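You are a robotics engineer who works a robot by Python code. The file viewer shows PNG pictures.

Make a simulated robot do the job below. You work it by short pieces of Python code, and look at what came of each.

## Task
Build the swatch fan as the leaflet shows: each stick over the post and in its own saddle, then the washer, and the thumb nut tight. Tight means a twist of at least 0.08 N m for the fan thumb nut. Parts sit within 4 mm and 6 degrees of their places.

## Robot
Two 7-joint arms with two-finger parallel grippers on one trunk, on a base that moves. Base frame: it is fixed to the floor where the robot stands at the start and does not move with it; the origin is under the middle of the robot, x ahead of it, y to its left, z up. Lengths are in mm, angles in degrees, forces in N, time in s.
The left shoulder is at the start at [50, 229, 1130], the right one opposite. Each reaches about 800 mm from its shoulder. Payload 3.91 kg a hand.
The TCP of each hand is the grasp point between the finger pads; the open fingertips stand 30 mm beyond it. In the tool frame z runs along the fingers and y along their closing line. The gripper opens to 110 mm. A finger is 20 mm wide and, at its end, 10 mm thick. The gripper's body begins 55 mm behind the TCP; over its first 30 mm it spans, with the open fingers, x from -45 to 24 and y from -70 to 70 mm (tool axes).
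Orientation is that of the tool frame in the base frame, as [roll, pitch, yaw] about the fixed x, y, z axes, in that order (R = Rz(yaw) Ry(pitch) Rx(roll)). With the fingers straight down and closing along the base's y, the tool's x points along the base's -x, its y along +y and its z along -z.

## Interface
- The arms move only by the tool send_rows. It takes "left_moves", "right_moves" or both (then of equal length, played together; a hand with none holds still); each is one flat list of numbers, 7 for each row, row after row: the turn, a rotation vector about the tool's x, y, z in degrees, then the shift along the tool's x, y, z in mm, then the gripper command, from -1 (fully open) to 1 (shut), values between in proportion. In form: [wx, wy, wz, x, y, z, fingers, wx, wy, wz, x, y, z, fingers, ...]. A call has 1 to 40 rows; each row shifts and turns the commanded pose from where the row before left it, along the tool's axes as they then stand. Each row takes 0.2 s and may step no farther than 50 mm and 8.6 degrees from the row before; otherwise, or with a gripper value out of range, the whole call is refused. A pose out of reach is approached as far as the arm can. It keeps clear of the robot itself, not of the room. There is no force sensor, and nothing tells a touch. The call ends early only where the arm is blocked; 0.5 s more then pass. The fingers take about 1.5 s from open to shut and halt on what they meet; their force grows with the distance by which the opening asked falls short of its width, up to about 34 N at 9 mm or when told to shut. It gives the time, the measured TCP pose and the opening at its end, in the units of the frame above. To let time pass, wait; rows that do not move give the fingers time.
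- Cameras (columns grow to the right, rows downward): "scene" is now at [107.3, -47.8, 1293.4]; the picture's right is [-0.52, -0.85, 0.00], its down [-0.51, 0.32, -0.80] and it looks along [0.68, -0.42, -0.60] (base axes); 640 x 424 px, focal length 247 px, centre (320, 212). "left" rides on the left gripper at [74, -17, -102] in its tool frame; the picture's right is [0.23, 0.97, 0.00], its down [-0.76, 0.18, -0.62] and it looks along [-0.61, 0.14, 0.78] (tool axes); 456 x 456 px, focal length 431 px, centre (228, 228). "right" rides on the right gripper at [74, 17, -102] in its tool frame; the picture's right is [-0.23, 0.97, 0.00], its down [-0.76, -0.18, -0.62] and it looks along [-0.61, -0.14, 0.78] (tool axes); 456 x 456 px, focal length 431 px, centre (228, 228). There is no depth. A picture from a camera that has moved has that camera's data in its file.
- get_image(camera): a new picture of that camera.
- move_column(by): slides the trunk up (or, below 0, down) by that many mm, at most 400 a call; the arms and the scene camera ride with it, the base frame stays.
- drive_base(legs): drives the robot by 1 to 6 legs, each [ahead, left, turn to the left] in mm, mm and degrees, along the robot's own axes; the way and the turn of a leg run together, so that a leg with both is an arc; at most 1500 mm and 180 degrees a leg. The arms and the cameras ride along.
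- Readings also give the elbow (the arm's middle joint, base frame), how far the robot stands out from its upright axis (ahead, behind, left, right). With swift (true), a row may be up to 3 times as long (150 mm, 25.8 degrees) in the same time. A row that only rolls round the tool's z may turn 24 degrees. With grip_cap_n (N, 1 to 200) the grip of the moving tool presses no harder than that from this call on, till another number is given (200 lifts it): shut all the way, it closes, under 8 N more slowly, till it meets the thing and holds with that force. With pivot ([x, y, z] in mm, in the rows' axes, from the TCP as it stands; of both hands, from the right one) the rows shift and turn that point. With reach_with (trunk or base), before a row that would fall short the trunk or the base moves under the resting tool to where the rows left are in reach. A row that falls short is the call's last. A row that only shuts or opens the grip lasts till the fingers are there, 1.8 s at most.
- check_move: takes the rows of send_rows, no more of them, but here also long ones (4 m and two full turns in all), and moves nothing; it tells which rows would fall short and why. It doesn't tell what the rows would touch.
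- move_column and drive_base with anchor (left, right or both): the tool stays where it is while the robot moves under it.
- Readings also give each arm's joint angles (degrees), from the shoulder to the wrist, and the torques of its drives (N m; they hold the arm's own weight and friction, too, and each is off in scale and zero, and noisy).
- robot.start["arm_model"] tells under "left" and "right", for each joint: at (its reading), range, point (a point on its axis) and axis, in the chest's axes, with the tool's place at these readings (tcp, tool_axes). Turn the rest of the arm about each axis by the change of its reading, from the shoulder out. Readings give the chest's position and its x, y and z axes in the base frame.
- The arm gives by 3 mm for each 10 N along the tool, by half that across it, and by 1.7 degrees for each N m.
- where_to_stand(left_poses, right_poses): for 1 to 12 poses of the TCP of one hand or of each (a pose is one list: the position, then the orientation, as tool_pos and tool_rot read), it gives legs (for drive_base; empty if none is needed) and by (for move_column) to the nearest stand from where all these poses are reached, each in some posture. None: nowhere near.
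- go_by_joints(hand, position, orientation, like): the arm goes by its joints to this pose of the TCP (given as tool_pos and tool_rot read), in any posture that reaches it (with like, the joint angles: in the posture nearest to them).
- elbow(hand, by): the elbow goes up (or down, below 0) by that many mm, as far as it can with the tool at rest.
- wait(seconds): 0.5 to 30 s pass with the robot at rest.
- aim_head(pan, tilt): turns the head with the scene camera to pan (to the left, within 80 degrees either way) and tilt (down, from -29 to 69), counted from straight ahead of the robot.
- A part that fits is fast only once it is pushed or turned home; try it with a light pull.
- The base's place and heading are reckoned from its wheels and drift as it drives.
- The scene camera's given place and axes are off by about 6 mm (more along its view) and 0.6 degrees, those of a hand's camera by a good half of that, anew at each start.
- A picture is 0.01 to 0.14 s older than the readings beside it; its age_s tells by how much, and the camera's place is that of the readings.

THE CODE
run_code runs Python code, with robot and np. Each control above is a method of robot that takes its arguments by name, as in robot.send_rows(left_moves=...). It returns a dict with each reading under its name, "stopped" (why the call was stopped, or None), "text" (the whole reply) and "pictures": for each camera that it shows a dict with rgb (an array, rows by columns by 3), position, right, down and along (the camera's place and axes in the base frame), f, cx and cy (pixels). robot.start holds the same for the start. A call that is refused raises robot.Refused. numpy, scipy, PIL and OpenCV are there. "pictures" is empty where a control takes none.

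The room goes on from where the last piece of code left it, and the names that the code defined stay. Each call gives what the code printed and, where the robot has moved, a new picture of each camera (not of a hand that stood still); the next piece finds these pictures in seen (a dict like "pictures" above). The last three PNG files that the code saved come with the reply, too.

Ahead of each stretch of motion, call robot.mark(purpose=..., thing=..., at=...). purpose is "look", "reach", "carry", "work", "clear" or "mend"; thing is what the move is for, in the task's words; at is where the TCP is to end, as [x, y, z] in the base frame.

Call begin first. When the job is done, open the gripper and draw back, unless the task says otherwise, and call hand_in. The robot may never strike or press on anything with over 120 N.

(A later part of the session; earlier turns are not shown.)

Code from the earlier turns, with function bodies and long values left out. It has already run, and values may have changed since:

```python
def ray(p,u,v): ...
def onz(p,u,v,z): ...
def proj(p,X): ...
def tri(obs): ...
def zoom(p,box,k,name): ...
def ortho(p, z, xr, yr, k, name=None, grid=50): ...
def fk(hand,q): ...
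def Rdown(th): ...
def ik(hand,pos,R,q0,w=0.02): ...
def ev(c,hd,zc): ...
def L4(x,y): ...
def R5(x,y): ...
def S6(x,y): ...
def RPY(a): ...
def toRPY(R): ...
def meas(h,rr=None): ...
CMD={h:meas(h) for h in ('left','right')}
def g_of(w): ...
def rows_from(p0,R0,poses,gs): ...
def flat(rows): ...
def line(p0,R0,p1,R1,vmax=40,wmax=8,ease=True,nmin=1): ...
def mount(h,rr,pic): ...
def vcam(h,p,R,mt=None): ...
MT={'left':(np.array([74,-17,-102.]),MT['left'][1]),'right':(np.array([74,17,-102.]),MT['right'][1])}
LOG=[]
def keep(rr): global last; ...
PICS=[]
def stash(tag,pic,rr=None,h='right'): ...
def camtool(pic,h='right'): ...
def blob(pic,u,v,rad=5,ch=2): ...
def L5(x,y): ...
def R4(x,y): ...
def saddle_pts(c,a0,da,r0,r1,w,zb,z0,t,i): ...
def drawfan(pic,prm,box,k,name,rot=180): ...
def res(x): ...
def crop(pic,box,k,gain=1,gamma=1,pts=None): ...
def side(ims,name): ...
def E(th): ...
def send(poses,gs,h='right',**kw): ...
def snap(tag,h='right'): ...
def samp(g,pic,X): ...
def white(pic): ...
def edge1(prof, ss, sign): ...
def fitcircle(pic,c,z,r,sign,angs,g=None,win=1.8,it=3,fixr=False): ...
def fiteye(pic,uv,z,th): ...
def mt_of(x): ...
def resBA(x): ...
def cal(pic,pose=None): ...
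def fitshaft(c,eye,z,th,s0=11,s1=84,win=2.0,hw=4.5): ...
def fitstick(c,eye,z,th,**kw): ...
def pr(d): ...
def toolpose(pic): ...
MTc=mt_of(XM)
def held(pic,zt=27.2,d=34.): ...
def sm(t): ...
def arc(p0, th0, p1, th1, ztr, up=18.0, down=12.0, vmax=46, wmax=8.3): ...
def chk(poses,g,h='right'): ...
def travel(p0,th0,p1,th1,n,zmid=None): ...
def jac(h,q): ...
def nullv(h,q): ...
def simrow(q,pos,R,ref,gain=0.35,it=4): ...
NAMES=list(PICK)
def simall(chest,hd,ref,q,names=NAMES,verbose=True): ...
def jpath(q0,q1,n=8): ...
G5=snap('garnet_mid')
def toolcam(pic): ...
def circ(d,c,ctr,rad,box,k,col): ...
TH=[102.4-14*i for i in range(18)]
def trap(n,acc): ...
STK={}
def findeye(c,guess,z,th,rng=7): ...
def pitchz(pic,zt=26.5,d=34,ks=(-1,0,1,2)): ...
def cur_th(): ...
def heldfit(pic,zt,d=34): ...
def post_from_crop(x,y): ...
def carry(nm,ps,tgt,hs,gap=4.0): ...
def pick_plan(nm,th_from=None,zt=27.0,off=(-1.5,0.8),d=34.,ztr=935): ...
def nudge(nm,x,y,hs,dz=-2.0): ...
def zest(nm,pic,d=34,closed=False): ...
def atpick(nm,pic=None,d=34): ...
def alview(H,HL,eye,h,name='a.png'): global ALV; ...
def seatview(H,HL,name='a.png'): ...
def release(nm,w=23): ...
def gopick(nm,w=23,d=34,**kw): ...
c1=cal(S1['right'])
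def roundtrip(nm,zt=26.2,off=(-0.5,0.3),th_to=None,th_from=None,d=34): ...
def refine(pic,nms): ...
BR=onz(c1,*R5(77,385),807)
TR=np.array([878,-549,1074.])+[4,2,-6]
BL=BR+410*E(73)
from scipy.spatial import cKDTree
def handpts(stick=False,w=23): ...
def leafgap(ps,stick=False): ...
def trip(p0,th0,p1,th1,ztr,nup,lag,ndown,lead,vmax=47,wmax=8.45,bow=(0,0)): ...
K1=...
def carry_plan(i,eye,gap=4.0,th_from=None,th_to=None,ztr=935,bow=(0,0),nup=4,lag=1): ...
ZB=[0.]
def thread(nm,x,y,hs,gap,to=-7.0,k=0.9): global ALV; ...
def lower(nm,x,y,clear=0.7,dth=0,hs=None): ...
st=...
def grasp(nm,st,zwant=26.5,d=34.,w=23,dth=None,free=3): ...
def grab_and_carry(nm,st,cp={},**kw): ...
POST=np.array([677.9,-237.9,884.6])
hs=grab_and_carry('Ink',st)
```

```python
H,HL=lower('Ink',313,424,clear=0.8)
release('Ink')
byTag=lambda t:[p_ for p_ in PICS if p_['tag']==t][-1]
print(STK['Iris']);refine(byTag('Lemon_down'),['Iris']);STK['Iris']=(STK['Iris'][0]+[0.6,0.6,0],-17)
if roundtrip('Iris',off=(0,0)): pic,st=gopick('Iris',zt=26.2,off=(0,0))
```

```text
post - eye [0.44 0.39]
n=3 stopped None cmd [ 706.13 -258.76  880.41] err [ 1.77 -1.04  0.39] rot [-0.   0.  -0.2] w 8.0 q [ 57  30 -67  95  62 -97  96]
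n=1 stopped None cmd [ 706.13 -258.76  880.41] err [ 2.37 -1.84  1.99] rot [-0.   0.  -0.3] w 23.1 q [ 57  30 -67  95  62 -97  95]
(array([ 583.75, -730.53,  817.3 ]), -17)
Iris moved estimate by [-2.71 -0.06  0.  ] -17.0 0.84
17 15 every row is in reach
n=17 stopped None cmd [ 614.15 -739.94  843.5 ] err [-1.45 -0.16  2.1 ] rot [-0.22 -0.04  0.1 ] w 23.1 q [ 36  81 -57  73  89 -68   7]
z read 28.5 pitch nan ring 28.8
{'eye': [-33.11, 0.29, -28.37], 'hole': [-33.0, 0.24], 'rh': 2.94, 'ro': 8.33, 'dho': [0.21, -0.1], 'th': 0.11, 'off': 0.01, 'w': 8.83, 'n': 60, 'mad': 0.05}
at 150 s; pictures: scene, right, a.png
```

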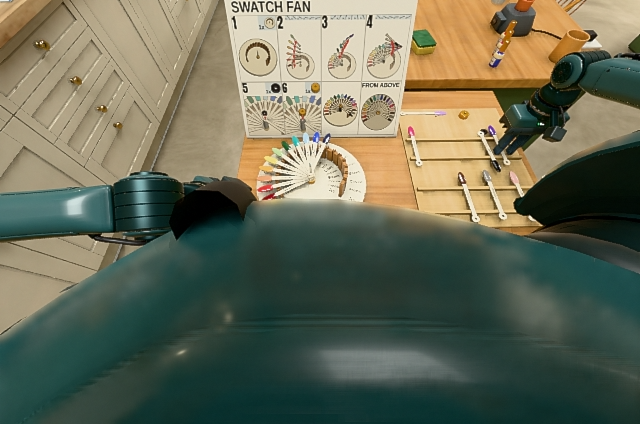

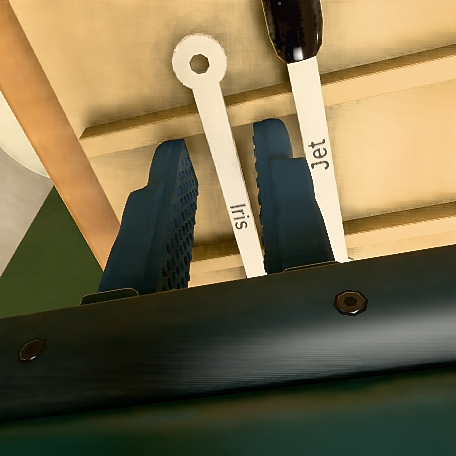

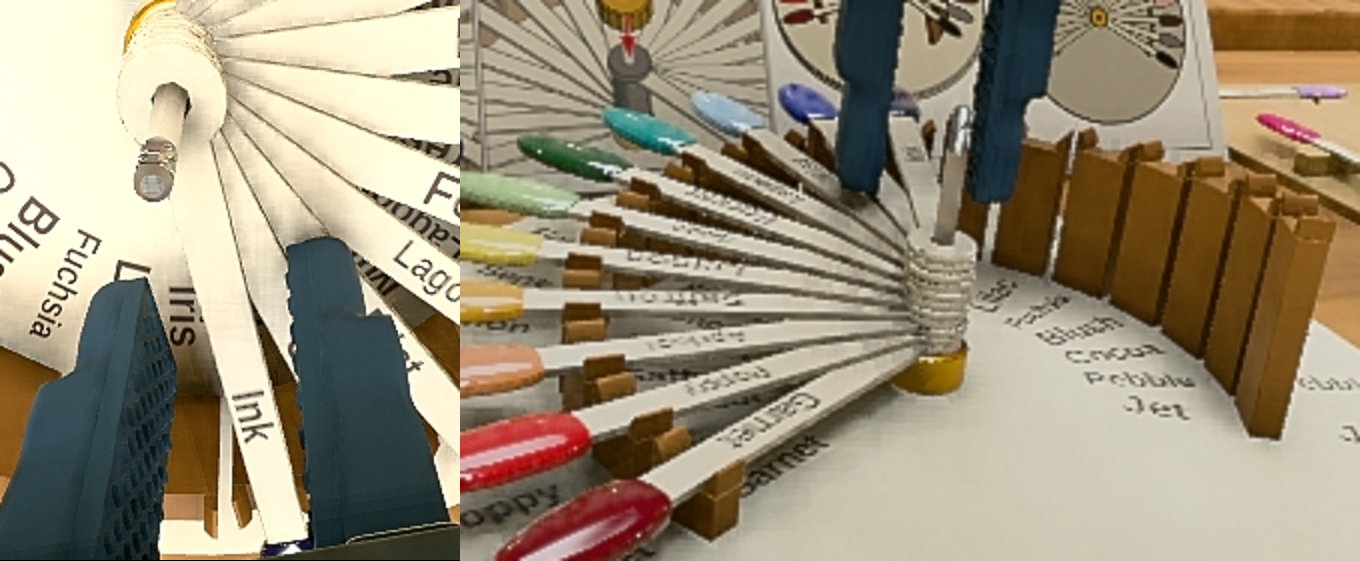

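```python
def settle(nm,st,zwant=26.4,d=34,w=23):
    th0=cur_th();p0,R0=CMD['right'];z=-st['eye'][2]
    if 25.2<z<27.8 and abs(st['eye'][1])<1.2: return st
    tgt=p0+st['eye'][1]*E(th0+90)+[0,0,zwant-z]
    robot.mark(purpose="reach",thing=nm+" stick",at=list(map(float,tgt)))
    send([(tgt,R0)],g_of(w))
    return atpick(nm,d=d)[1]
st=settle('Iris',st)
if 24.6<-st['eye'][2]<28.2: hs=grab_and_carry('Iris',st)
```

```text
n=1 stopped None cmd [ 614.24 -739.66  841.53] err [-1.54 -0.44  4.07] rot [-0.12 -0.07  0.1 ] w 23.1 q [ 37  81 -57  73  89 -68   6]
z read 28.5 pitch nan ring 29.2
{'eye': [-33.05, 0.27, -28.59], 'hole': [-32.92, 0.23], 'rh': 2.95, 'ro': 8.32, 'dho': [0.26, -0.08], 'th': 0.04, 'off': 0.02, 'w': 8.72, 'n': 48, 'mad': 0.04}
at 150 s; pictures: scene
```

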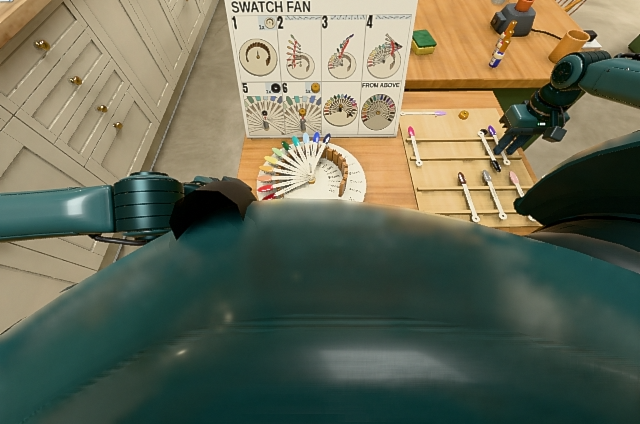

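```python
for L in LOG[-3:]: print(L['right_tool_pos'],L['right_joint torques'])
print([L['right_joint torques'] for L in LOG if abs(L['right_tool_pos'][1]+770)<4])
pic=byTag('Iris_down');c_=toolcam(pic);zr=-28.5-1.25;g=pic['rgb'].astype(float).mean(2)
ss=np.arange(-30,-2,0.5)
prof=np.nanmean([samp(g,c_,np.c_[ss,np.full_like(ss,y),np.full_like(ss,zr)]) for y in np.arange(-36,-28,1.)],0)
print(np.c_[ss,prof].round(1).T)
crop(pic,(120,70,340,180),5,gamma=.8).save('a.png')
```

```text
[708.5, -260.6, 882.4] [13.24, 0.22, 5.33, 2.23, -0.01, 0.02, -0.08]
[612.7, -740.1, 845.6] [4.77, 10.28, 3.79, -0.07, 0.03, -0.08, -0.04]
[612.7, -740.1, 845.6] [4.24, 8.74, 3.45, -0.91, -0.25, 0.35, -0.08]
[[6.56, 12.57, 4.86, -0.25, -0.1, -0.02, -0.01], [6.86, 12.18, 4.86, -0.31, -0.08, -0.06, -0.08]]
[[-30.  -29.5 -29.  -28.5 -28.  -27.5 -27.  -26.5 -26.  -25.5 -25.  -24.5 -24.  -23.5 -23.  -22.5 -22.  -21.5 -21.  -20.5 -20.  -19.5 -19.  -18.5 -18.  -17.5
  -17.  -16.5 -16.  -15.5 -15.  -14.5 -14.  -13.5 -13.  -12.5 -12.  -11.5 -11.  -10.5 -10.   -9.5  -9.   -8.5  -8.   -7.5  -7.   -6.5  -6.   -5.5  -5.   -4.5
   -4.   -3.5  -3.   -2.5]
 [171.1 170.  169.3 167.  164.2 159.1 153.2 145.4 137.5 129.9 120.6 112.4 103.9  97.8  93.5  88.7  82.5  79.3  73.3  61.9  66.6  70.7  74.   79.9  81.7 112.2
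  149.2 172.5 177.9 177.7 178.  177.6 177.1 176.7 175.9 175.8 177.1 177.7 178.  179.5 161.6 140.8 144.1 143.3 144.  147.8 147.7 150.7 151.5 151.9 152.3 155.
  153.7 152.4 151.3 150.6]]
at 150 s; pictures: a.png
```

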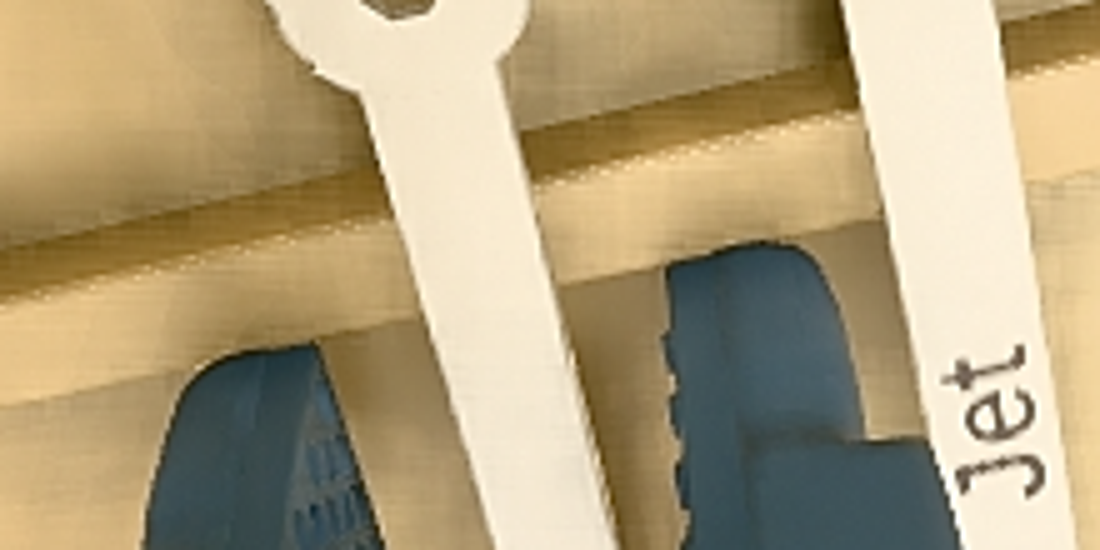

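```python
p0,R0=CMD['right'];tgt=p0+[0,0,3.3]
robot.mark(purpose="reach",thing="Iris stick",at=list(map(float,tgt)))
r=send([(tgt,R0),(tgt,R0)],[g_of(23),1],grip_cap_n=18)
pic=snap('Iris_closed');z=zest('Iris',pic,34,True);hs=heldfit(pic,max(z,28.7))
if 7<r['right_width']<8.8 and z<29.6:
    ps,tgt=carry_plan(11,hs['eye'],gap=4.5);t=chk(ps,1);print(t,leafgap(ps,True).min())
    if 'every row' in t: carry('Iris',ps,tgt,hs,4.5)
```

```text
n=2 stopped None cmd [ 614.24 -739.66  844.83] err [-1.04 -0.24  0.77] rot [-0.  0.  0.] w 7.9 q [ 37  81 -57  73  89 -69   7]
z read 28.5 pitch nan ring 29.2
{'eye': [-32.81, 0.13, -28.7], 'hole': [-32.69, 0.08], 'rh': 2.93, 'ro': 8.33, 'dho': [0.25, -0.09], 'th': -0.29, 'off': -0.0, 'w': 8.77, 'n': 16, 'mad': 0.09}
every row is in reach 61
n=15 stopped None cmd [ 698.18 -263.69  919.05] err [3.22 0.39 1.85] rot [-0.12  0.16  0.1 ] w 7.8 q [  59   30  -64   99   65 -102  111]
gap 6.3 expected post outline centre in crop [329. 268.]
at 155 s; pictures: scene, right, a.png
```

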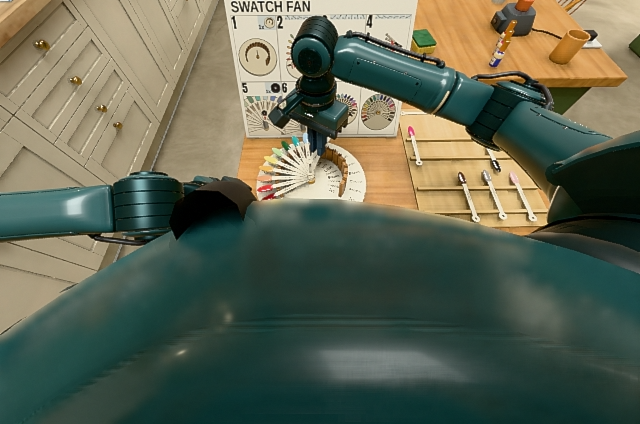

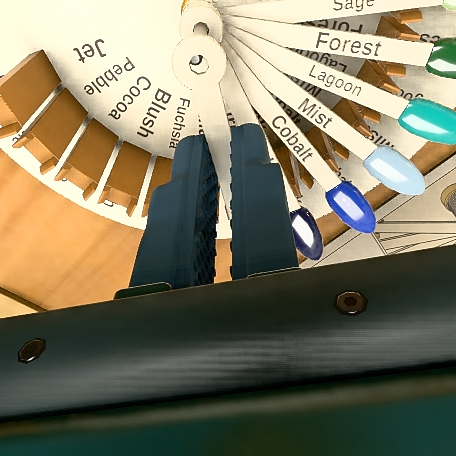

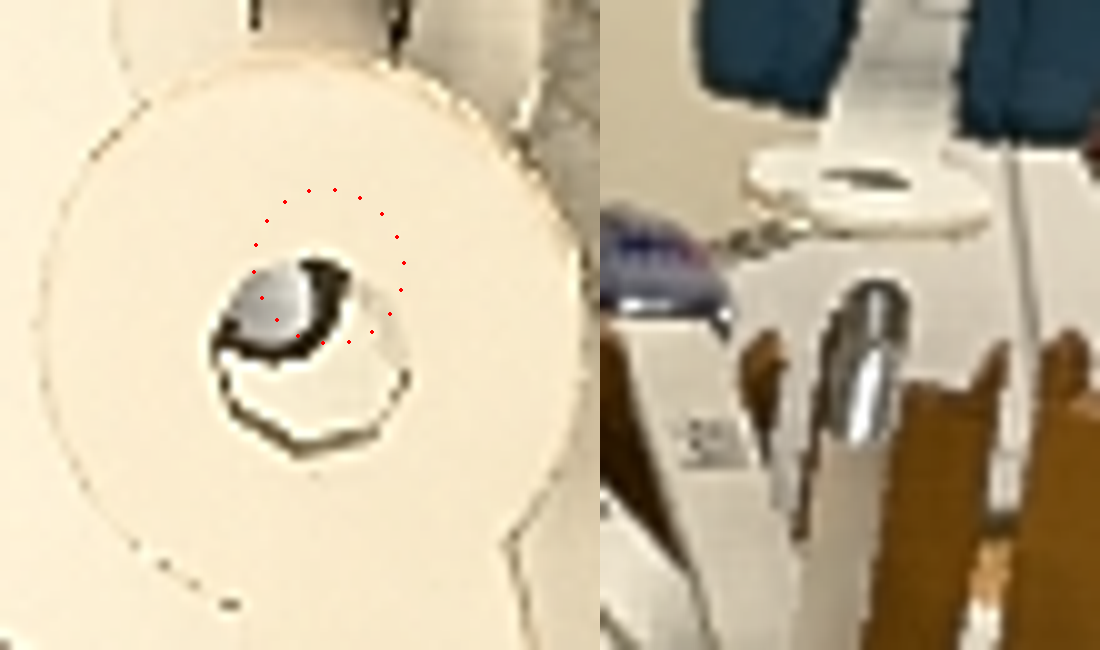

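```python
thread('Iris',270,288,hs,5.2,k=0.85)
```

```text
post - eye [-0.16 -1.83]
true z - commanded 0.7
post in commanded frame [ 676.59 -238.76]
n=5 stopped None cmd [ 696.88 -264.55  906.85] err [ 2.42 -1.65  0.45] rot [ 0.08  0.06 -0.4 ] w 7.8 q [  58   31  -64   99   64 -101  111]
gap -7.0 expected post outline centre in crop [304. 409.]
at 156 s; pictures: scene, right, a.png
```

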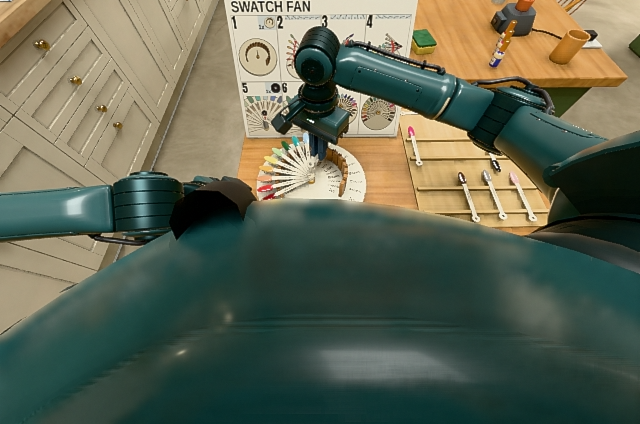

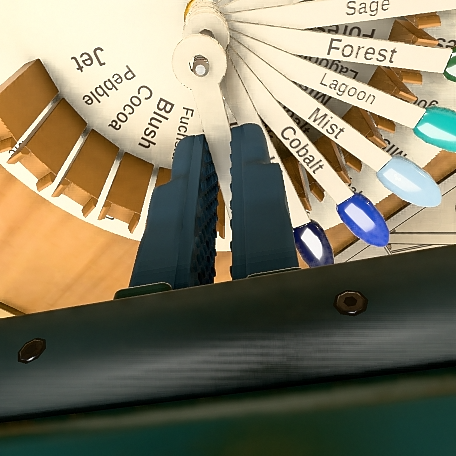

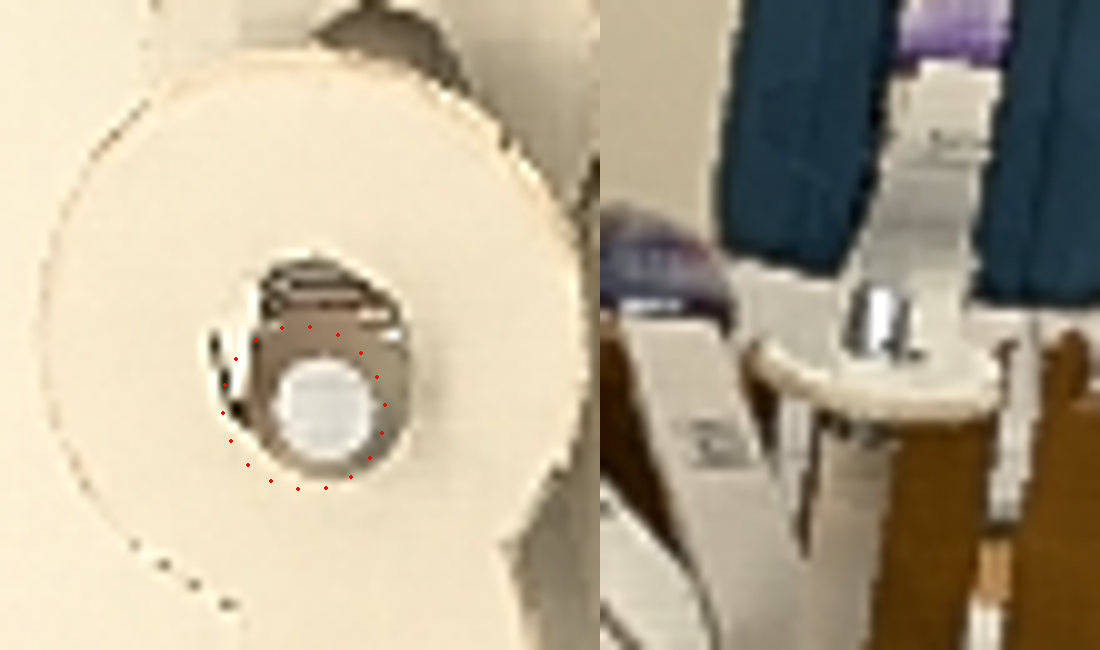

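```python
H,HL=lower('Iris',328,396,clear=1.5)
release('Iris')
eL=onz(c1,*R5(210,123),807.3);tL=onz(c1,*R5(665,155),807.3);print(eL,tL,np.linalg.norm(tL-eL),np.degrees(np.arctan2(*(tL-eL)[1::-1])))
print('Lagoon check',onz(c1,*R5(629,271),807.3),STK['Lagoon'])
cK=cal(K1,K1['cmd']);print('tip from K1',onz(cK,335,62,807.3))
print('speck',tri([(c1,*R5(542,185)),(cal(G5),60,252)]))
for d_ in (30,34,40,45,55):
    for th_ in (-107,):
        p_=eL+d_*E(th_);p_[2]=835;print(d_,p_,leafgap([(p_+[0,0,dz],Rdown(th_)) for dz in (0,20,40,60,80,100)]))
side([crop(G5,(0,190,330,310),4)],'b.png')
ortho(c1,807,(740,880),(-720,-480),5,'c.png',grid=20)
```

```text
post - eye [-0.22  0.81]
n=3 stopped None cmd [ 697.27 -264.01  883.61] err [2.73 0.41 0.99] rot [ 0.08  0.06 -0.6 ] w 7.8 q [ 57  31 -67  98  63 -98 111]
n=1 stopped None cmd [ 697.27 -264.01  883.61] err [2.43 0.01 0.69] rot [ 0.08  0.06 -0.3 ] w 23.2 q [ 57  31 -67  98  63 -97 111]
[ 837.06 -565.93  807.3 ] [ 796.4  -689.96  807.3 ] 130.52469273854965 -108.1498273761047
Lagoon check [ 760.2  -665.21  807.3 ] (array([ 760.65, -665.25,  807.5 ]), np.float64(-107.04140912435966))
tip from K1 [ 797.42 -690.54  807.3 ]
speck (array([ 790.94, -650.9 ,  810.96]), [array([-0.3, -0.2]), array([0.6, 0.4])])
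30 [ 828.28 -594.62  835.  ] [ 2 10  5  4 13  9]
34 [ 827.11 -598.44  835.  ] [ 3 10  6  5 13  9]
40 [ 825.36 -604.18  835.  ] [ 2 10  5  4 13  9]
45 [ 823.9  -608.96  835.  ] [ 1 10  5  4 13  9]
55 [ 820.97 -618.53  835.  ] [ 3 10  6  5 13  9]
at 158 s; pictures: scene, right, a.png, b.png, c.png
```

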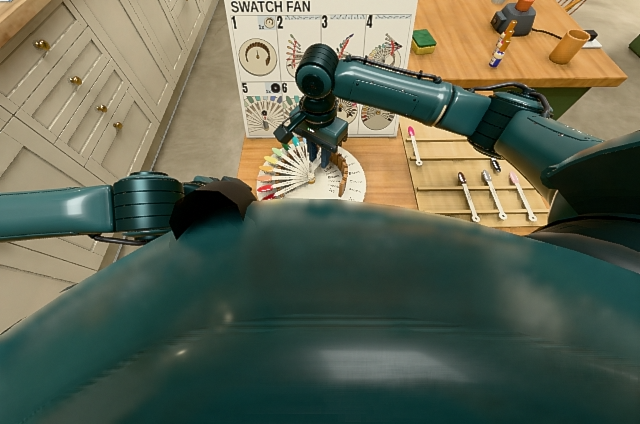

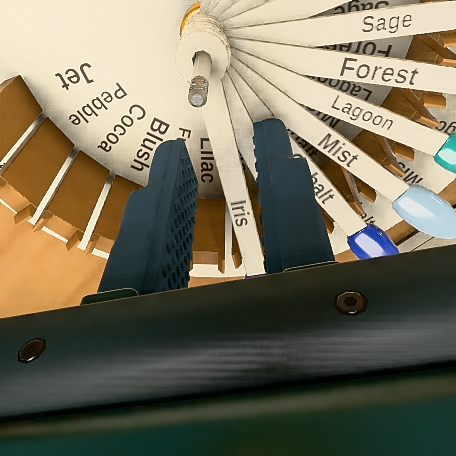

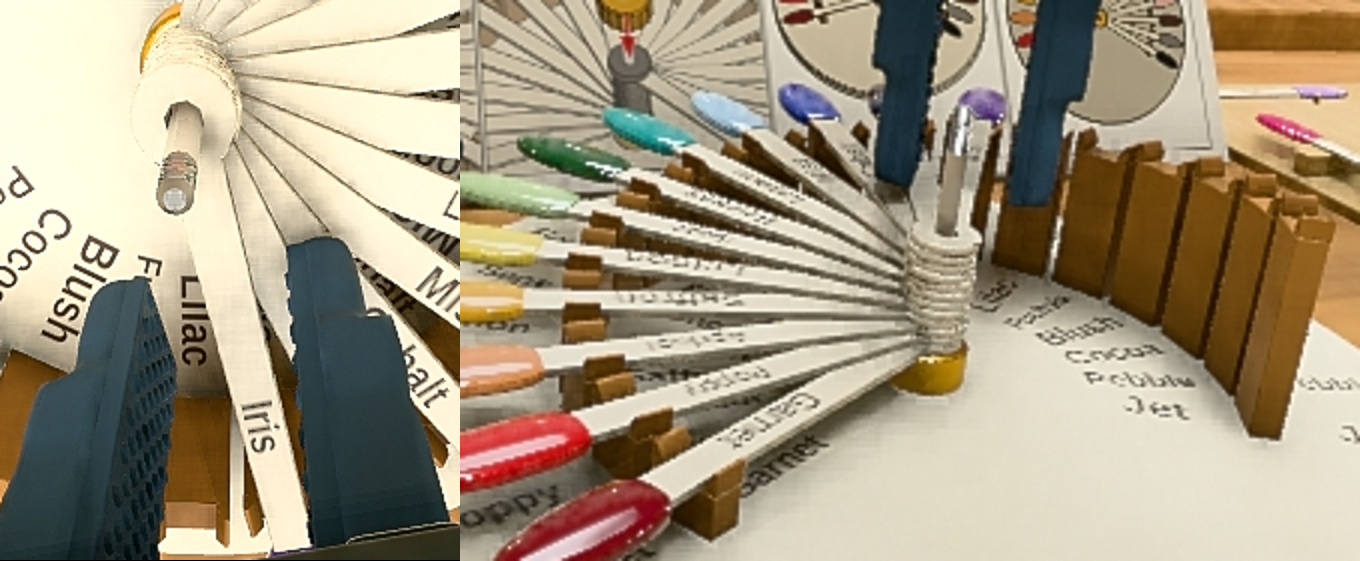

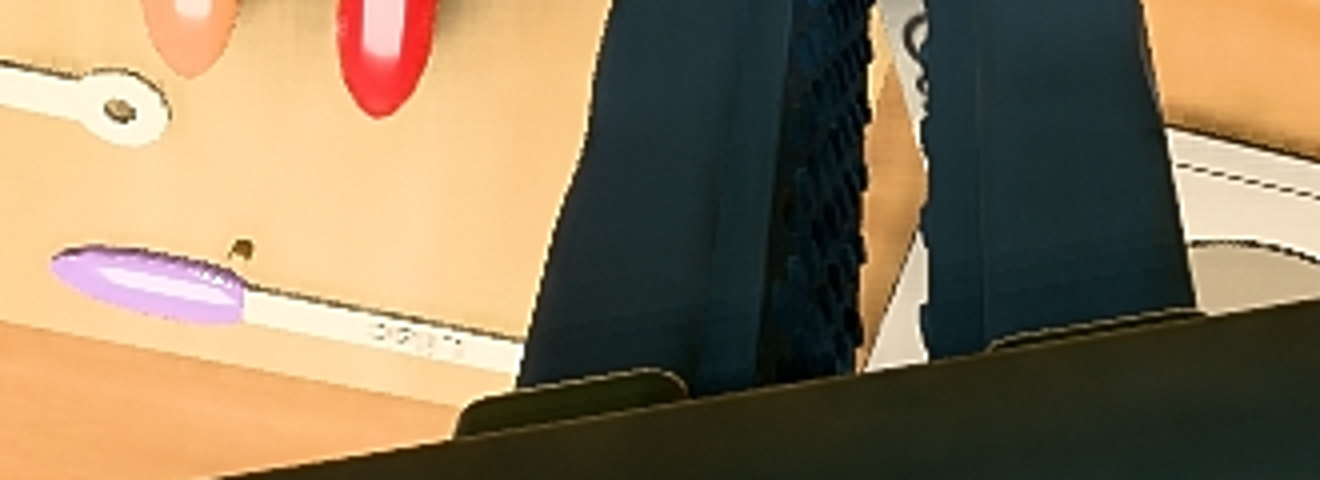

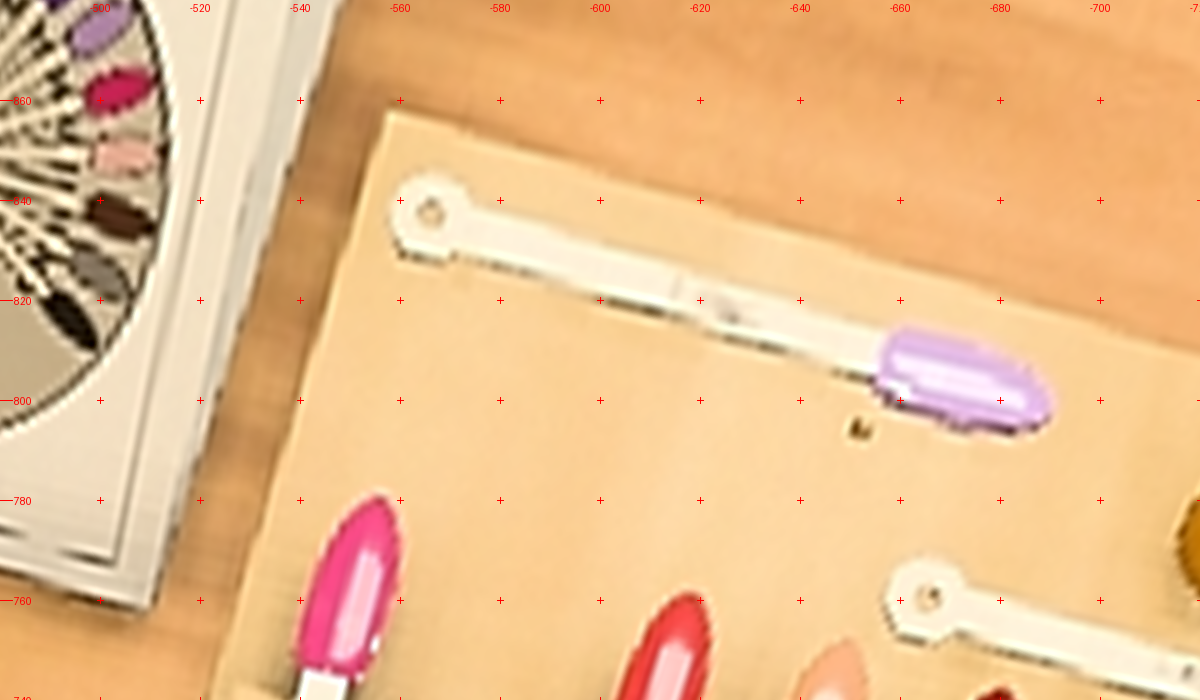

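```python
sc=robot.get_image(camera='scene')['pictures']['scene']
p_,R_=meas('right');C=MT['right'][1]
box=np.array([MT['right'][0]+C@[a,b,c_] for a in(-21,21) for b in(-21,21) for c_ in(2,-24)])
print(box.min(0),box.max(0))
# scene camera's offset from the post's tip and the table corner
print('post',proj(sc,POST),'BR',proj(sc,BR),'TR',proj(sc,TR),'lilac eye',proj(sc,eL))
pts=list(proj(sc,p_+box@R_.T))+[proj(sc,p_+R_@[x,y,-55]) for x in(-45,24) for y in(-70,70)]+[proj(sc,X) for X in(POST,BR,TR,eL,BR+(TR-BR)*0.5)]
crop(sc,(255,0,435,190),6,pts=pts).save('a.png')
```

```text
[  52.     -7.47 -133.87] [109.33  44.6  -87.35]
post [307.06 164.56] BR [393.63 136.89] TR [416.29   0.08] lilac eye [399.   113.82]
at 158 s; pictures: a.png
```

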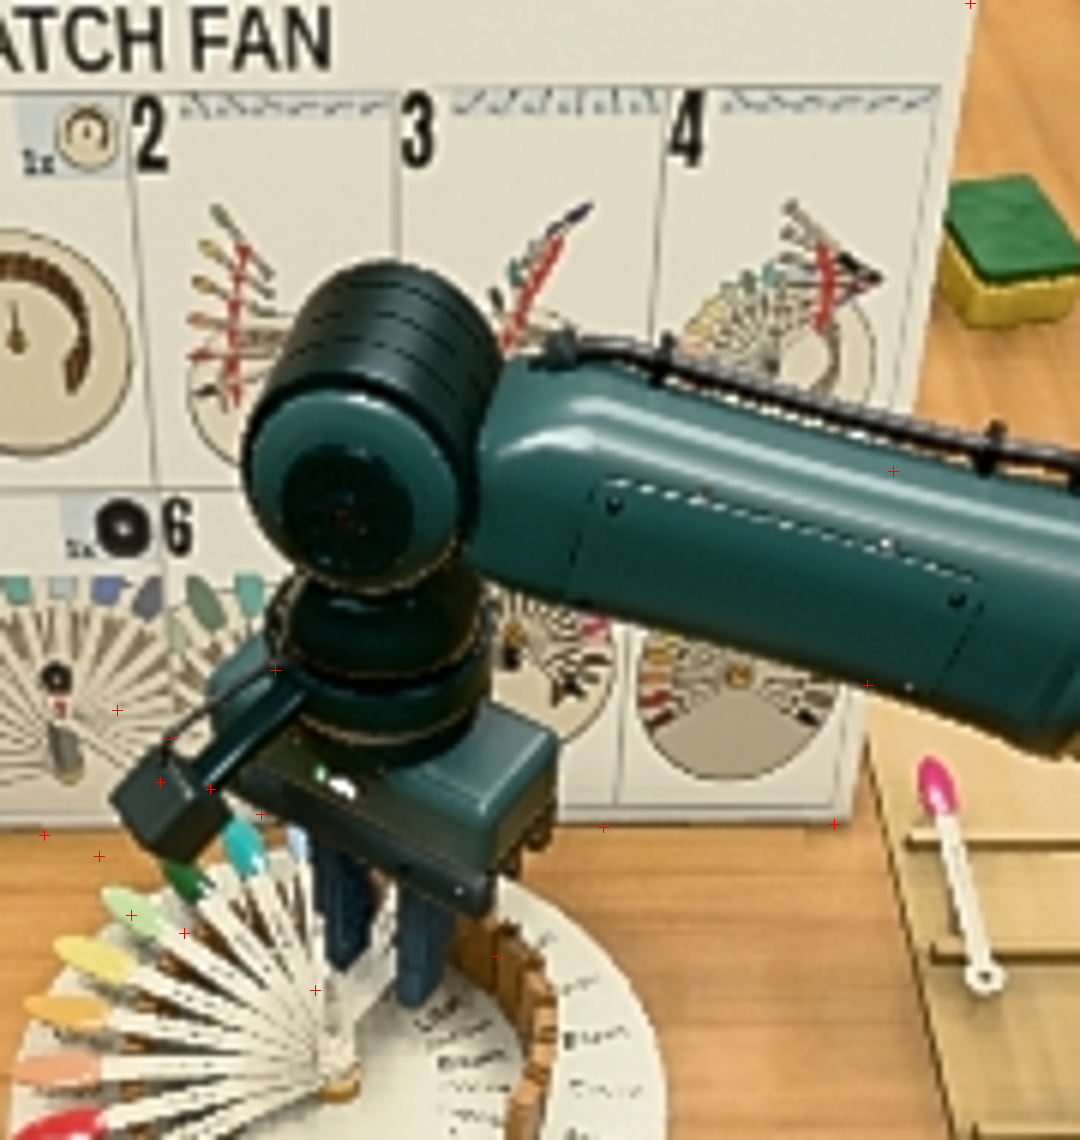

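```python
Fu,Fv=E(-17),E(73)
def UV(p): return np.array([p[0]*Fu[0]+p[1]*Fu[1],p[0]*Fv[0]+p[1]*Fv[1]])
def handpts(stick=False,w=23):
    pts=[[x,y,z] for x in(-45,-10,24) for y in(-72,-35,0,35,72) for z in(-55,-85,-120)]
    pts+=[[x,y,z] for x in(-10,10) for y in(-w/2-12,w/2+12) for z in(30,0,-30)]
    pts+=[list(MTc[0]+MT['right'][1]@[a,b,c_]) for a in(-13,0,13) for b in(-13,0,13) for c_ in(2,-10,-23)]
    pts+=[[x,10,-135] for x in (50,65,80)]
    pts+=[[45*np.cos(a),45*np.sin(a),z] for a in np.arange(0,6.28,0.8) for z in(-150,-190,-230)]
    if stick: pts+=[[x,0,27] for x in(42,-30,-60,-97)]
    return np.array(pts,float)
LEAF=np.array([BR+(BL-BR)*a+(TR-BR)*b for a in np.linspace(0,1,140) for b in np.linspace(0,1,110)]);LT=cKDTree(LEAF)
STK['Lilac']=(eL+[0.4,0,0],-108.1)
g1=STK['Lilac'][0]+79*E(-108.1);g1[2]=835.0;print(g1,UV(g1),UV(BR),UV(TR))
hv=g1+[0,0,25]+4*E(-108.1)
def bez(p0,th0,p1,th1,ctrl,ztr,nup,lag,ndown,lead,turn_end=1.0):
    for n in range(4,40):
        s_=trap(n,2.5);N=max(lag+n+lead,nup+ndown);S=np.r_[np.zeros(lag),s_,np.ones(N-lag-n)][:,None];k=np.arange(1,N+1)
        z=p0[2]+(ztr-p0[2])*sm(0.12+0.88*k/nup)+(p1[2]-ztr)*sm((k-(N-ndown))/ndown)
        xy=(1-S)**2*p0[:2]+2*S*(1-S)*np.array(ctrl)+S**2*p1[:2];Pn=np.c_[xy,z];thv=th0+(th1-th0)*np.clip(S[:,0]/turn_end,0,1)
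        if np.linalg.norm(np.diff(np.r_[[p0],Pn],axis=0),axis=1).max()<=49 and np.abs(np.diff(np.r_[th0,thv])).max()<=8.45: break
    return [(Pn[i],Rdown(thv[i])) for i in range(N)]
ps=bez(CMD['right'][0],cur_th(),hv,-108.1,(640,-680),930,3,2,6,1,0.9)
print(np.round([p_ for p_,_ in ps]).astype(int).tolist());print(leafgap(ps+[(g1,Rdown(-108.1))]))
print(chk(ps+[(g1,Rdown(-108.1))],g_of(18)))
```

```text
[ 812.91 -641.02  835.  ] [ 964.81 -375.34] [ 874.2  -266.28] [1003.39 -265.23]
[[697, -264, 901], [697, -264, 920], [696, -277, 930], [692, -309, 930], [687, -357, 930], [684, -401, 930], [683, -441, 930], [684, -478, 930], [686, -512, 930], [691, -541, 930], [697, -567, 930], [705, -590, 930], [715, -608, 930], [727, -623, 930], [741, -635, 930], [757, -643, 925], [774, -647, 912], [793, -647, 895], [806, -646, 878], [812, -645, 865], [812, -645, 860]]
[113 122 123 117 107  97  86  75  68  72  70  67  72  81  71  53  36  25  18  23  24  32]
every row is in reach
at 158 s; pictures: scene
```

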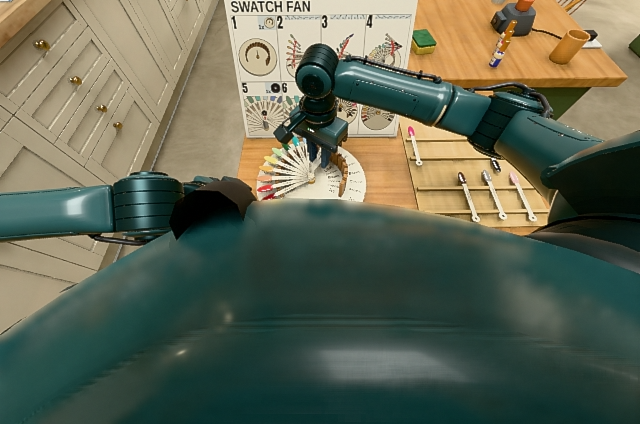

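```python
robot.mark(purpose="reach",thing="Lilac stick, by its far end because the leaflet blocks the eye end",at=list(map(float,g1)))
r=send(ps,g_of(18));print(r['chest position'],r['left_tool_pos'],r['right_joint torques'])
K2=snap('lilac_hover');c=cal(K2,CMD['right'])
sh=fitshaft(c,STK['Lilac'][0],807.3,-108.1,s0=40,s1=88,win=3);print(sh)
ortho(c,807.3,(770,860),(-710,-580),7,'a.png',grid=10)
```

```text
n=21 stopped None cmd [ 811.67 -644.82  860.  ] err [ 1.33 -1.08  1.2 ] rot [-0.22 -0.03 -0.1 ] w 18.0 q [ 66  38 -52  25  62 -83  92]
[245.7, -137.8, 1191.2] [577.0, -106.1, 927.2] [14.28, 4.45, 2.45, 2.48, -0.06, -0.01, -0.04]
{'th': np.float64(-107.06740204127202), 'off': np.float64(-2.552951582265969), 'w': np.float64(8.773702061727032), 'n': 64, 'mad': np.float64(0.051639552814556566)}
at 163 s; pictures: scene, right, a.png
```

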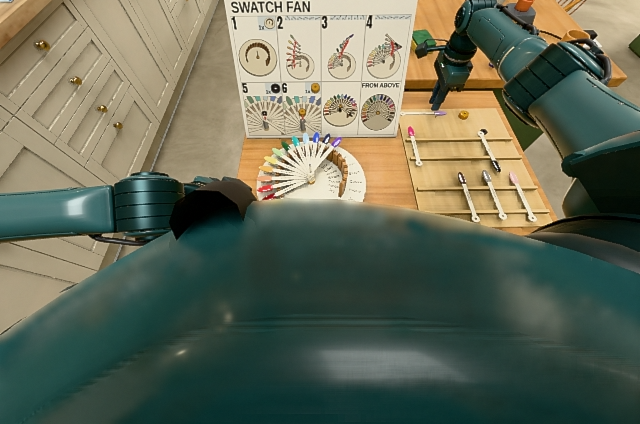

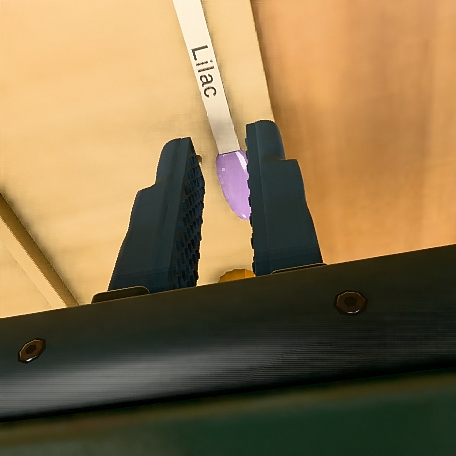

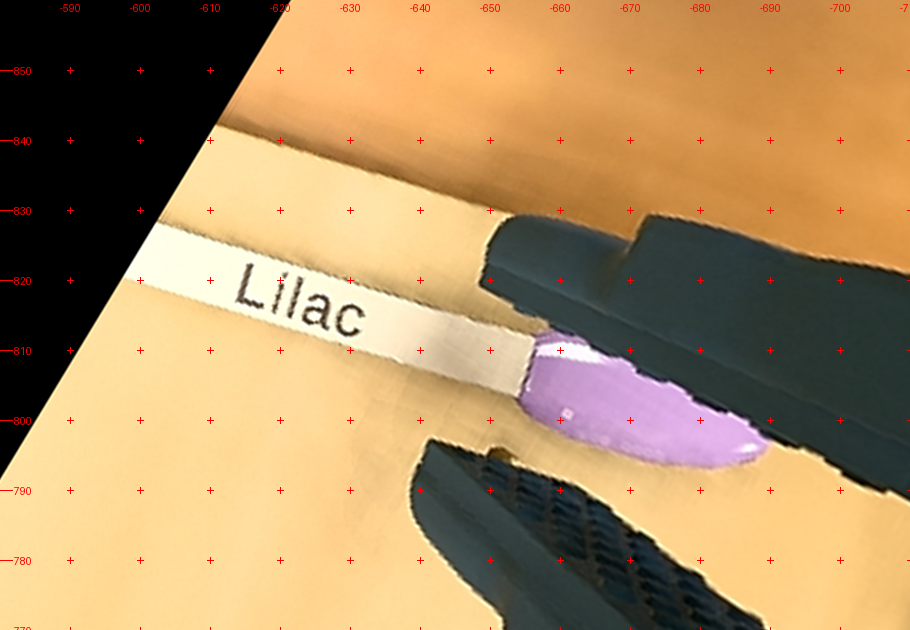

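```python
nb=np.array([807.5,-655.5,0]);thL=sh['th']
line0=STK['Lilac'][0]+sh['off']*E(-18.1)
al=(nb-line0)@E(thL);print('nail base at',al)
g1=line0+(al-15)*E(thL);g1[2]=834.4;print(g1,UV(g1))
robot.mark(purpose="reach",thing="Lilac stick",at=list(map(float,g1)))
p0,R0=CMD['right'];R_=Rdown(thL)
r=send([(p0+(g1-p0)*a,R_) for a in (0.35,0.72,0.93,1)],g_of(18));print(r['right_joint torques'],r['right_tool_pos'])
K3=snap('lilac_down');c=toolcam(K3)
print(fitshaft(c,np.array([-77,0,-28.7]),-28.7,0,s0=40,s1=66,win=3))
crop(K3,(120,10,340,230),3,gamma=.8).save('a.png')
```

```text
nail base at 94.46345340242542
[ 811.71 -641.1   834.4 ] [ 963.68 -375.77]
n=4 stopped None cmd [ 811.71 -641.1   834.4 ] err [-0.21 -0.6   1.2 ] rot [-0.13 -0.07 -0.13] w 18.0 q [ 66  34 -52  18  61 -78  88]
[13.64, 4.36, 1.51, 2.13, -0.08, -0.16, 0.01] [811.5, -641.7, 835.6]
{'th': np.float64(0.029520481135696733), 'off': np.float64(-0.4360336824069195), 'w': np.float64(8.778895343765818), 'n': 36, 'mad': np.float64(0.04828533543301283)}
at 164 s; pictures: scene, right, a.png
```

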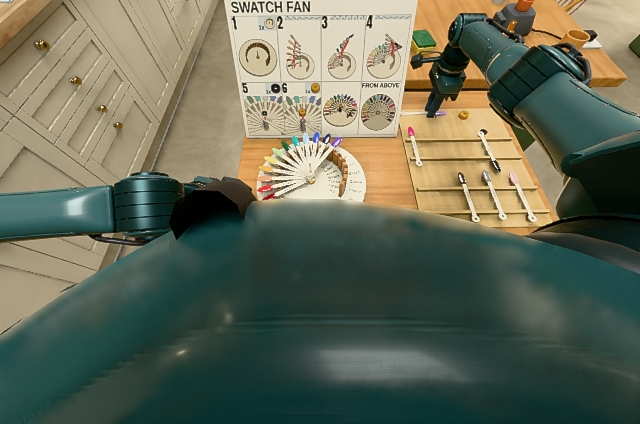

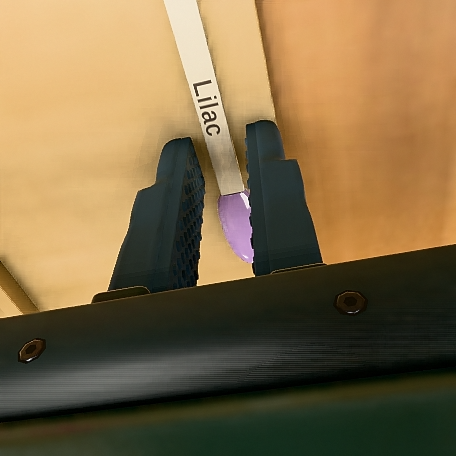

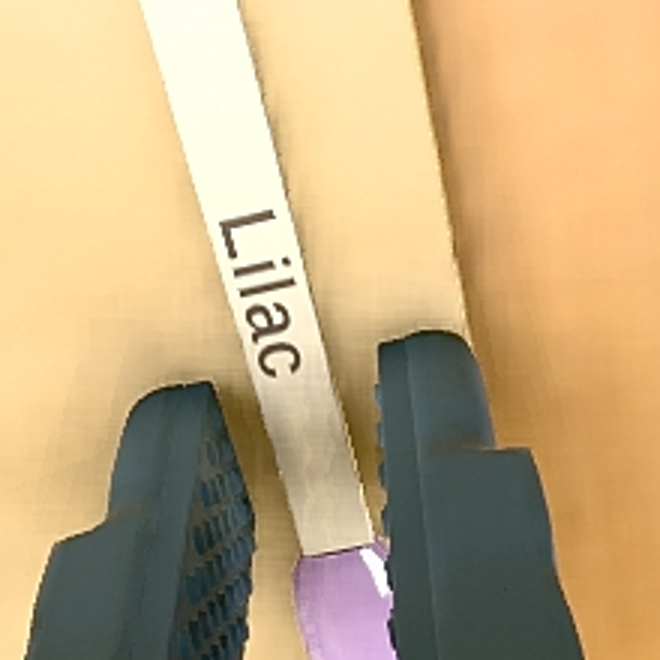

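```python
r=send([CMD['right']],1,grip_cap_n=18)
if 7<r['right_width']<8.8:
    p0,R0=CMD['right'];p1=912*Fu-439.5*Fv;p1[2]=835.0
    robot.mark(purpose="carry",thing="Lilac stick, to a free place on the tray where its eye end can be gripped",at=list(map(float,p1)))
    ps=[]
    for s_,dz in ((0,8),(0.04,19),(0.25,24),(0.55,24),(0.85,20),(0.98,11),(1,3.5),(1,0)):
        q_=p0+(p1-p0)*s_;q_[2]+=dz;ps.append((q_,R0))
    print(chk(ps,1))
    r=send(ps,1);print(r['right_joint torques'],r['right_tool_pos'])
    K4=snap('lilac_moved')
```

```text
n=1 stopped None cmd [ 811.71 -641.1   834.4 ] err [0.19 0.   1.6 ] rot [ 0.    0.   -0.23] w 8.0 q [ 66  34 -52  18  61 -79  88]
every row is in reach
n=8 stopped None cmd [ 743.65 -686.94  835.  ] err [-0.95 -1.06  0.9 ] rot [-0.03 -0.1  -0.23] w 8.0 q [ 52  54 -51  47  70 -81  95]
[11.65, 6.79, 3.81, 1.52, -0.09, -0.07, -0.03] [742.7, -688.0, 835.9]
at 167 s; pictures: scene, right
```

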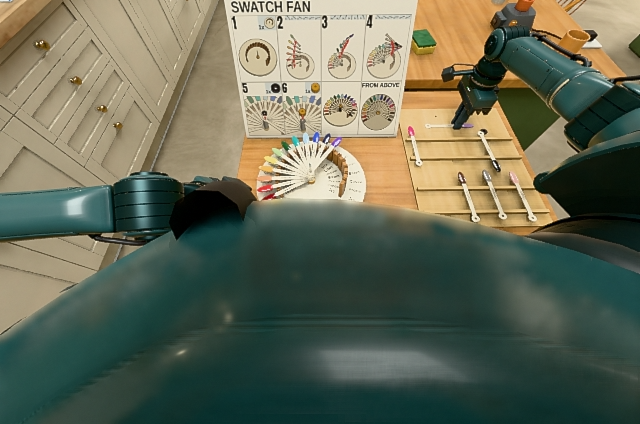

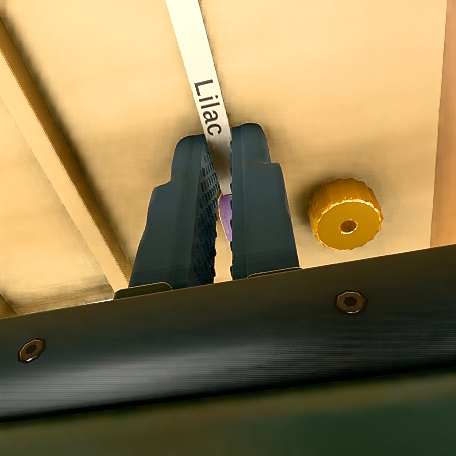

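```python
p0,R0=CMD['right'];p1=p0-46.5*E(thL);p1[2]=834.6
robot.mark(purpose="reach",thing="Lilac stick, near its eye",at=list(map(float,p1)))
ps=[(p0,R0)]
for s_,dz in ((0.05,4),(0.35,6),(0.75,6),(0.97,3),(1,0)):
    q_=p0+(p1-p0)*s_;q_[2]+=dz;ps.append((q_,R0))
print(leafgap(ps))
r=send(ps,g_of(19));print(r['right_joint torques'],r['right_tool_pos'])
STK['Lilac']=(np.r_[(p1-33*E(thL))[:2],807.2],thL)
pic,st=atpick('Lilac',d=33)
```

```text
[76 75 62 43 33 31]
n=6 stopped None cmd [ 757.3  -642.49  834.6 ] err [-1.6   0.19  1.9 ] rot [-0.13 -0.07 -0.23] w 19.2 q [ 52  52 -51  54  68 -82 103]
[11.97, 5.73, 4.0, 1.33, -0.06, 0.1, -0.06] [755.7, -642.3, 836.5]
z read 29.4 pitch nan ring 30.1
{'eye': [-31.33, 1.18, -29.55], 'hole': [-31.21, 1.14], 'rh': 2.93, 'ro': 8.32, 'dho': [0.24, -0.08], 'th': 0.1, 'off': -0.09, 'w': 8.71, 'n': 52, 'mad': 0.05}
at 168 s; pictures: scene, right
```

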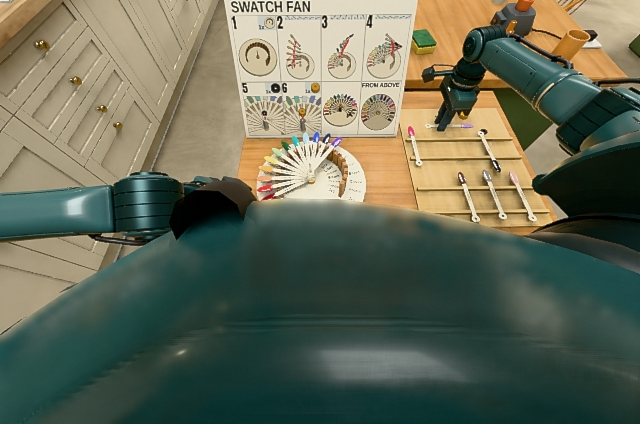

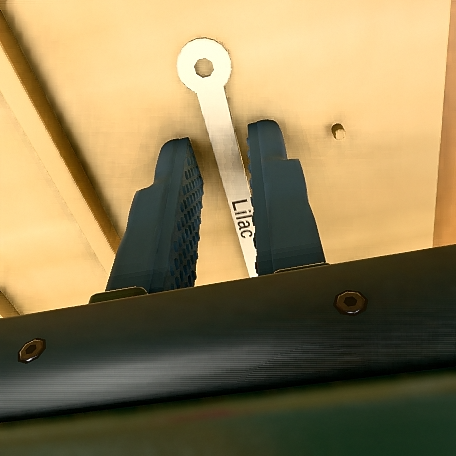

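```python
r=send([CMD['right']],1,grip_cap_n=18)
pic=snap('Lilac_closed');z=zest('Lilac',pic,32,True);hs=heldfit(pic,28.8,32)
POST=np.array([677.6,-238.2,884.6])
_,tgt=carry_plan(12,hs['eye'],gap=4.5)
ps=bez(CMD['right'][0],cur_th(),tgt,TH[12],(630,-590),935,5,1,3,1)
t=chk(ps,1);print(leafgap(ps,True),t)
if 'every row' in t and 7<r['right_width']<8.8 and leafgap(ps,True).min()>24: carry('Lilac',ps,tgt,hs,4.5)
```

```text
n=1 stopped None cmd [ 757.3  -642.49  834.6 ] err [-1.4  -0.21  1.9 ] rot [-0.03 -0.1  -0.13] w 8.0 q [ 52  52 -51  54  68 -82 103]
z read 29.4 pitch nan ring 29.9
{'eye': [-31.13, -0.15, -28.8], 'hole': [-31.03, -0.21], 'rh': 2.91, 'ro': 8.29, 'dho': [0.2, -0.11], 'th': 0.24, 'off': -0.01, 'w': 8.75, 'n': 15, 'mad': 0.03}
[ 34  39  56  81  80  75  77  85  87  89  99 101 105 107 107 104 102] every row is in reach
n=17 stopped None cmd [ 690.6  -266.49  919.15] err [ 0.9  -0.51 -0.45] rot [ 0.13 -0.05 -0.4 ] w 7.9 q [  60   33  -66  101   67 -101  127]
gap 4.1 expected post outline centre in crop [321. 294.]
at 173 s; pictures: scene, right, a.png
```

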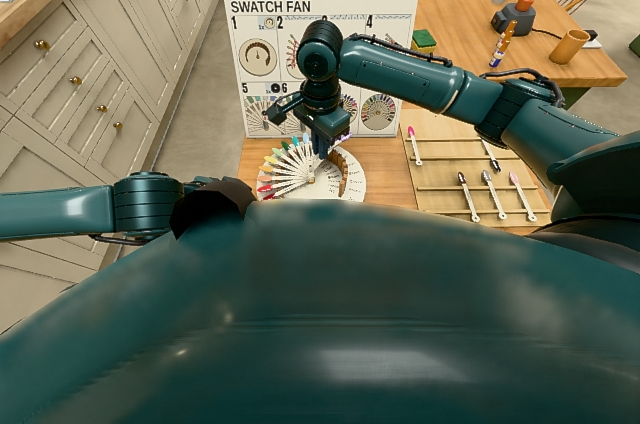

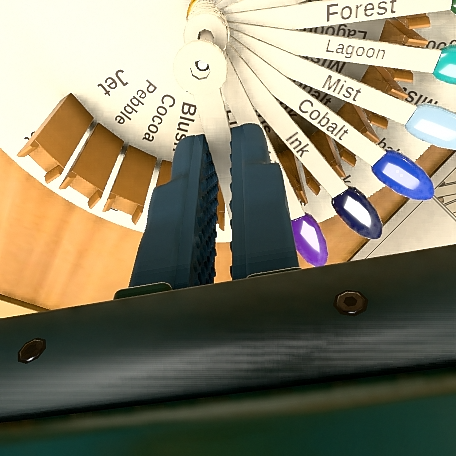

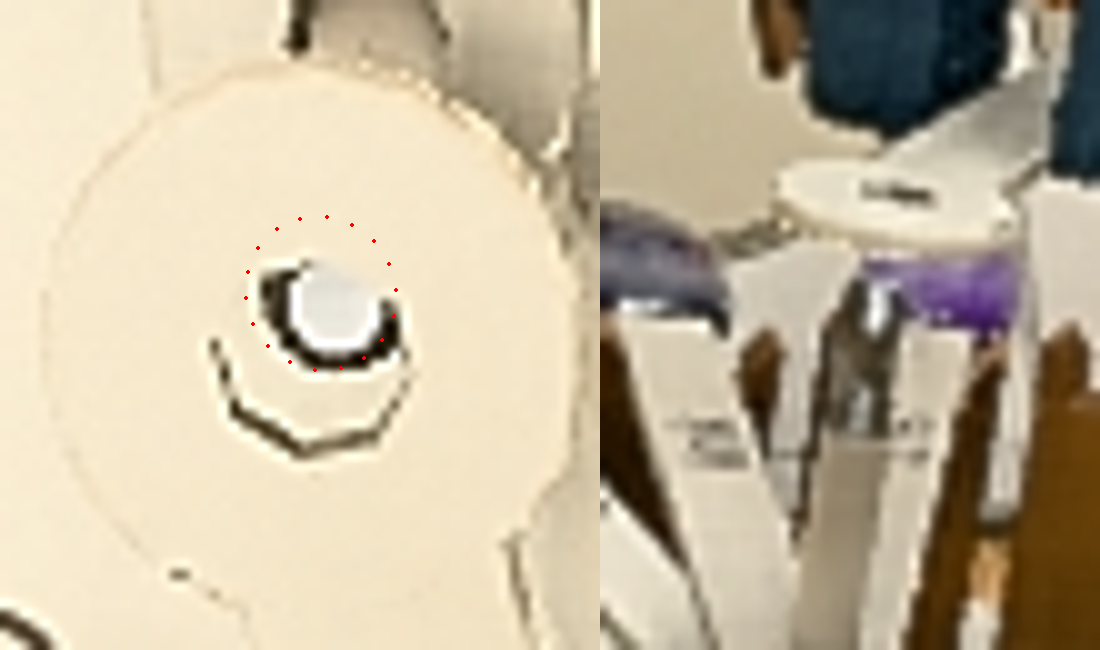

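```python
thread('Lilac',337,297,hs,4.3,k=0.75)
```

```text
post - eye [0.26 0.46]
true z - commanded -0.2
post in commanded frame [ 677.99 -238.24]
n=4 stopped None cmd [ 690.99 -266.52  907.85] err [ 1.01 -0.98  0.95] rot [ 0.22 -0.01 -0.4 ] w 7.9 q [ 59  33 -66 101  66 -99 126]
gap -7.0 expected post outline centre in crop [300. 415.]
at 174 s; pictures: scene, right, a.png
```

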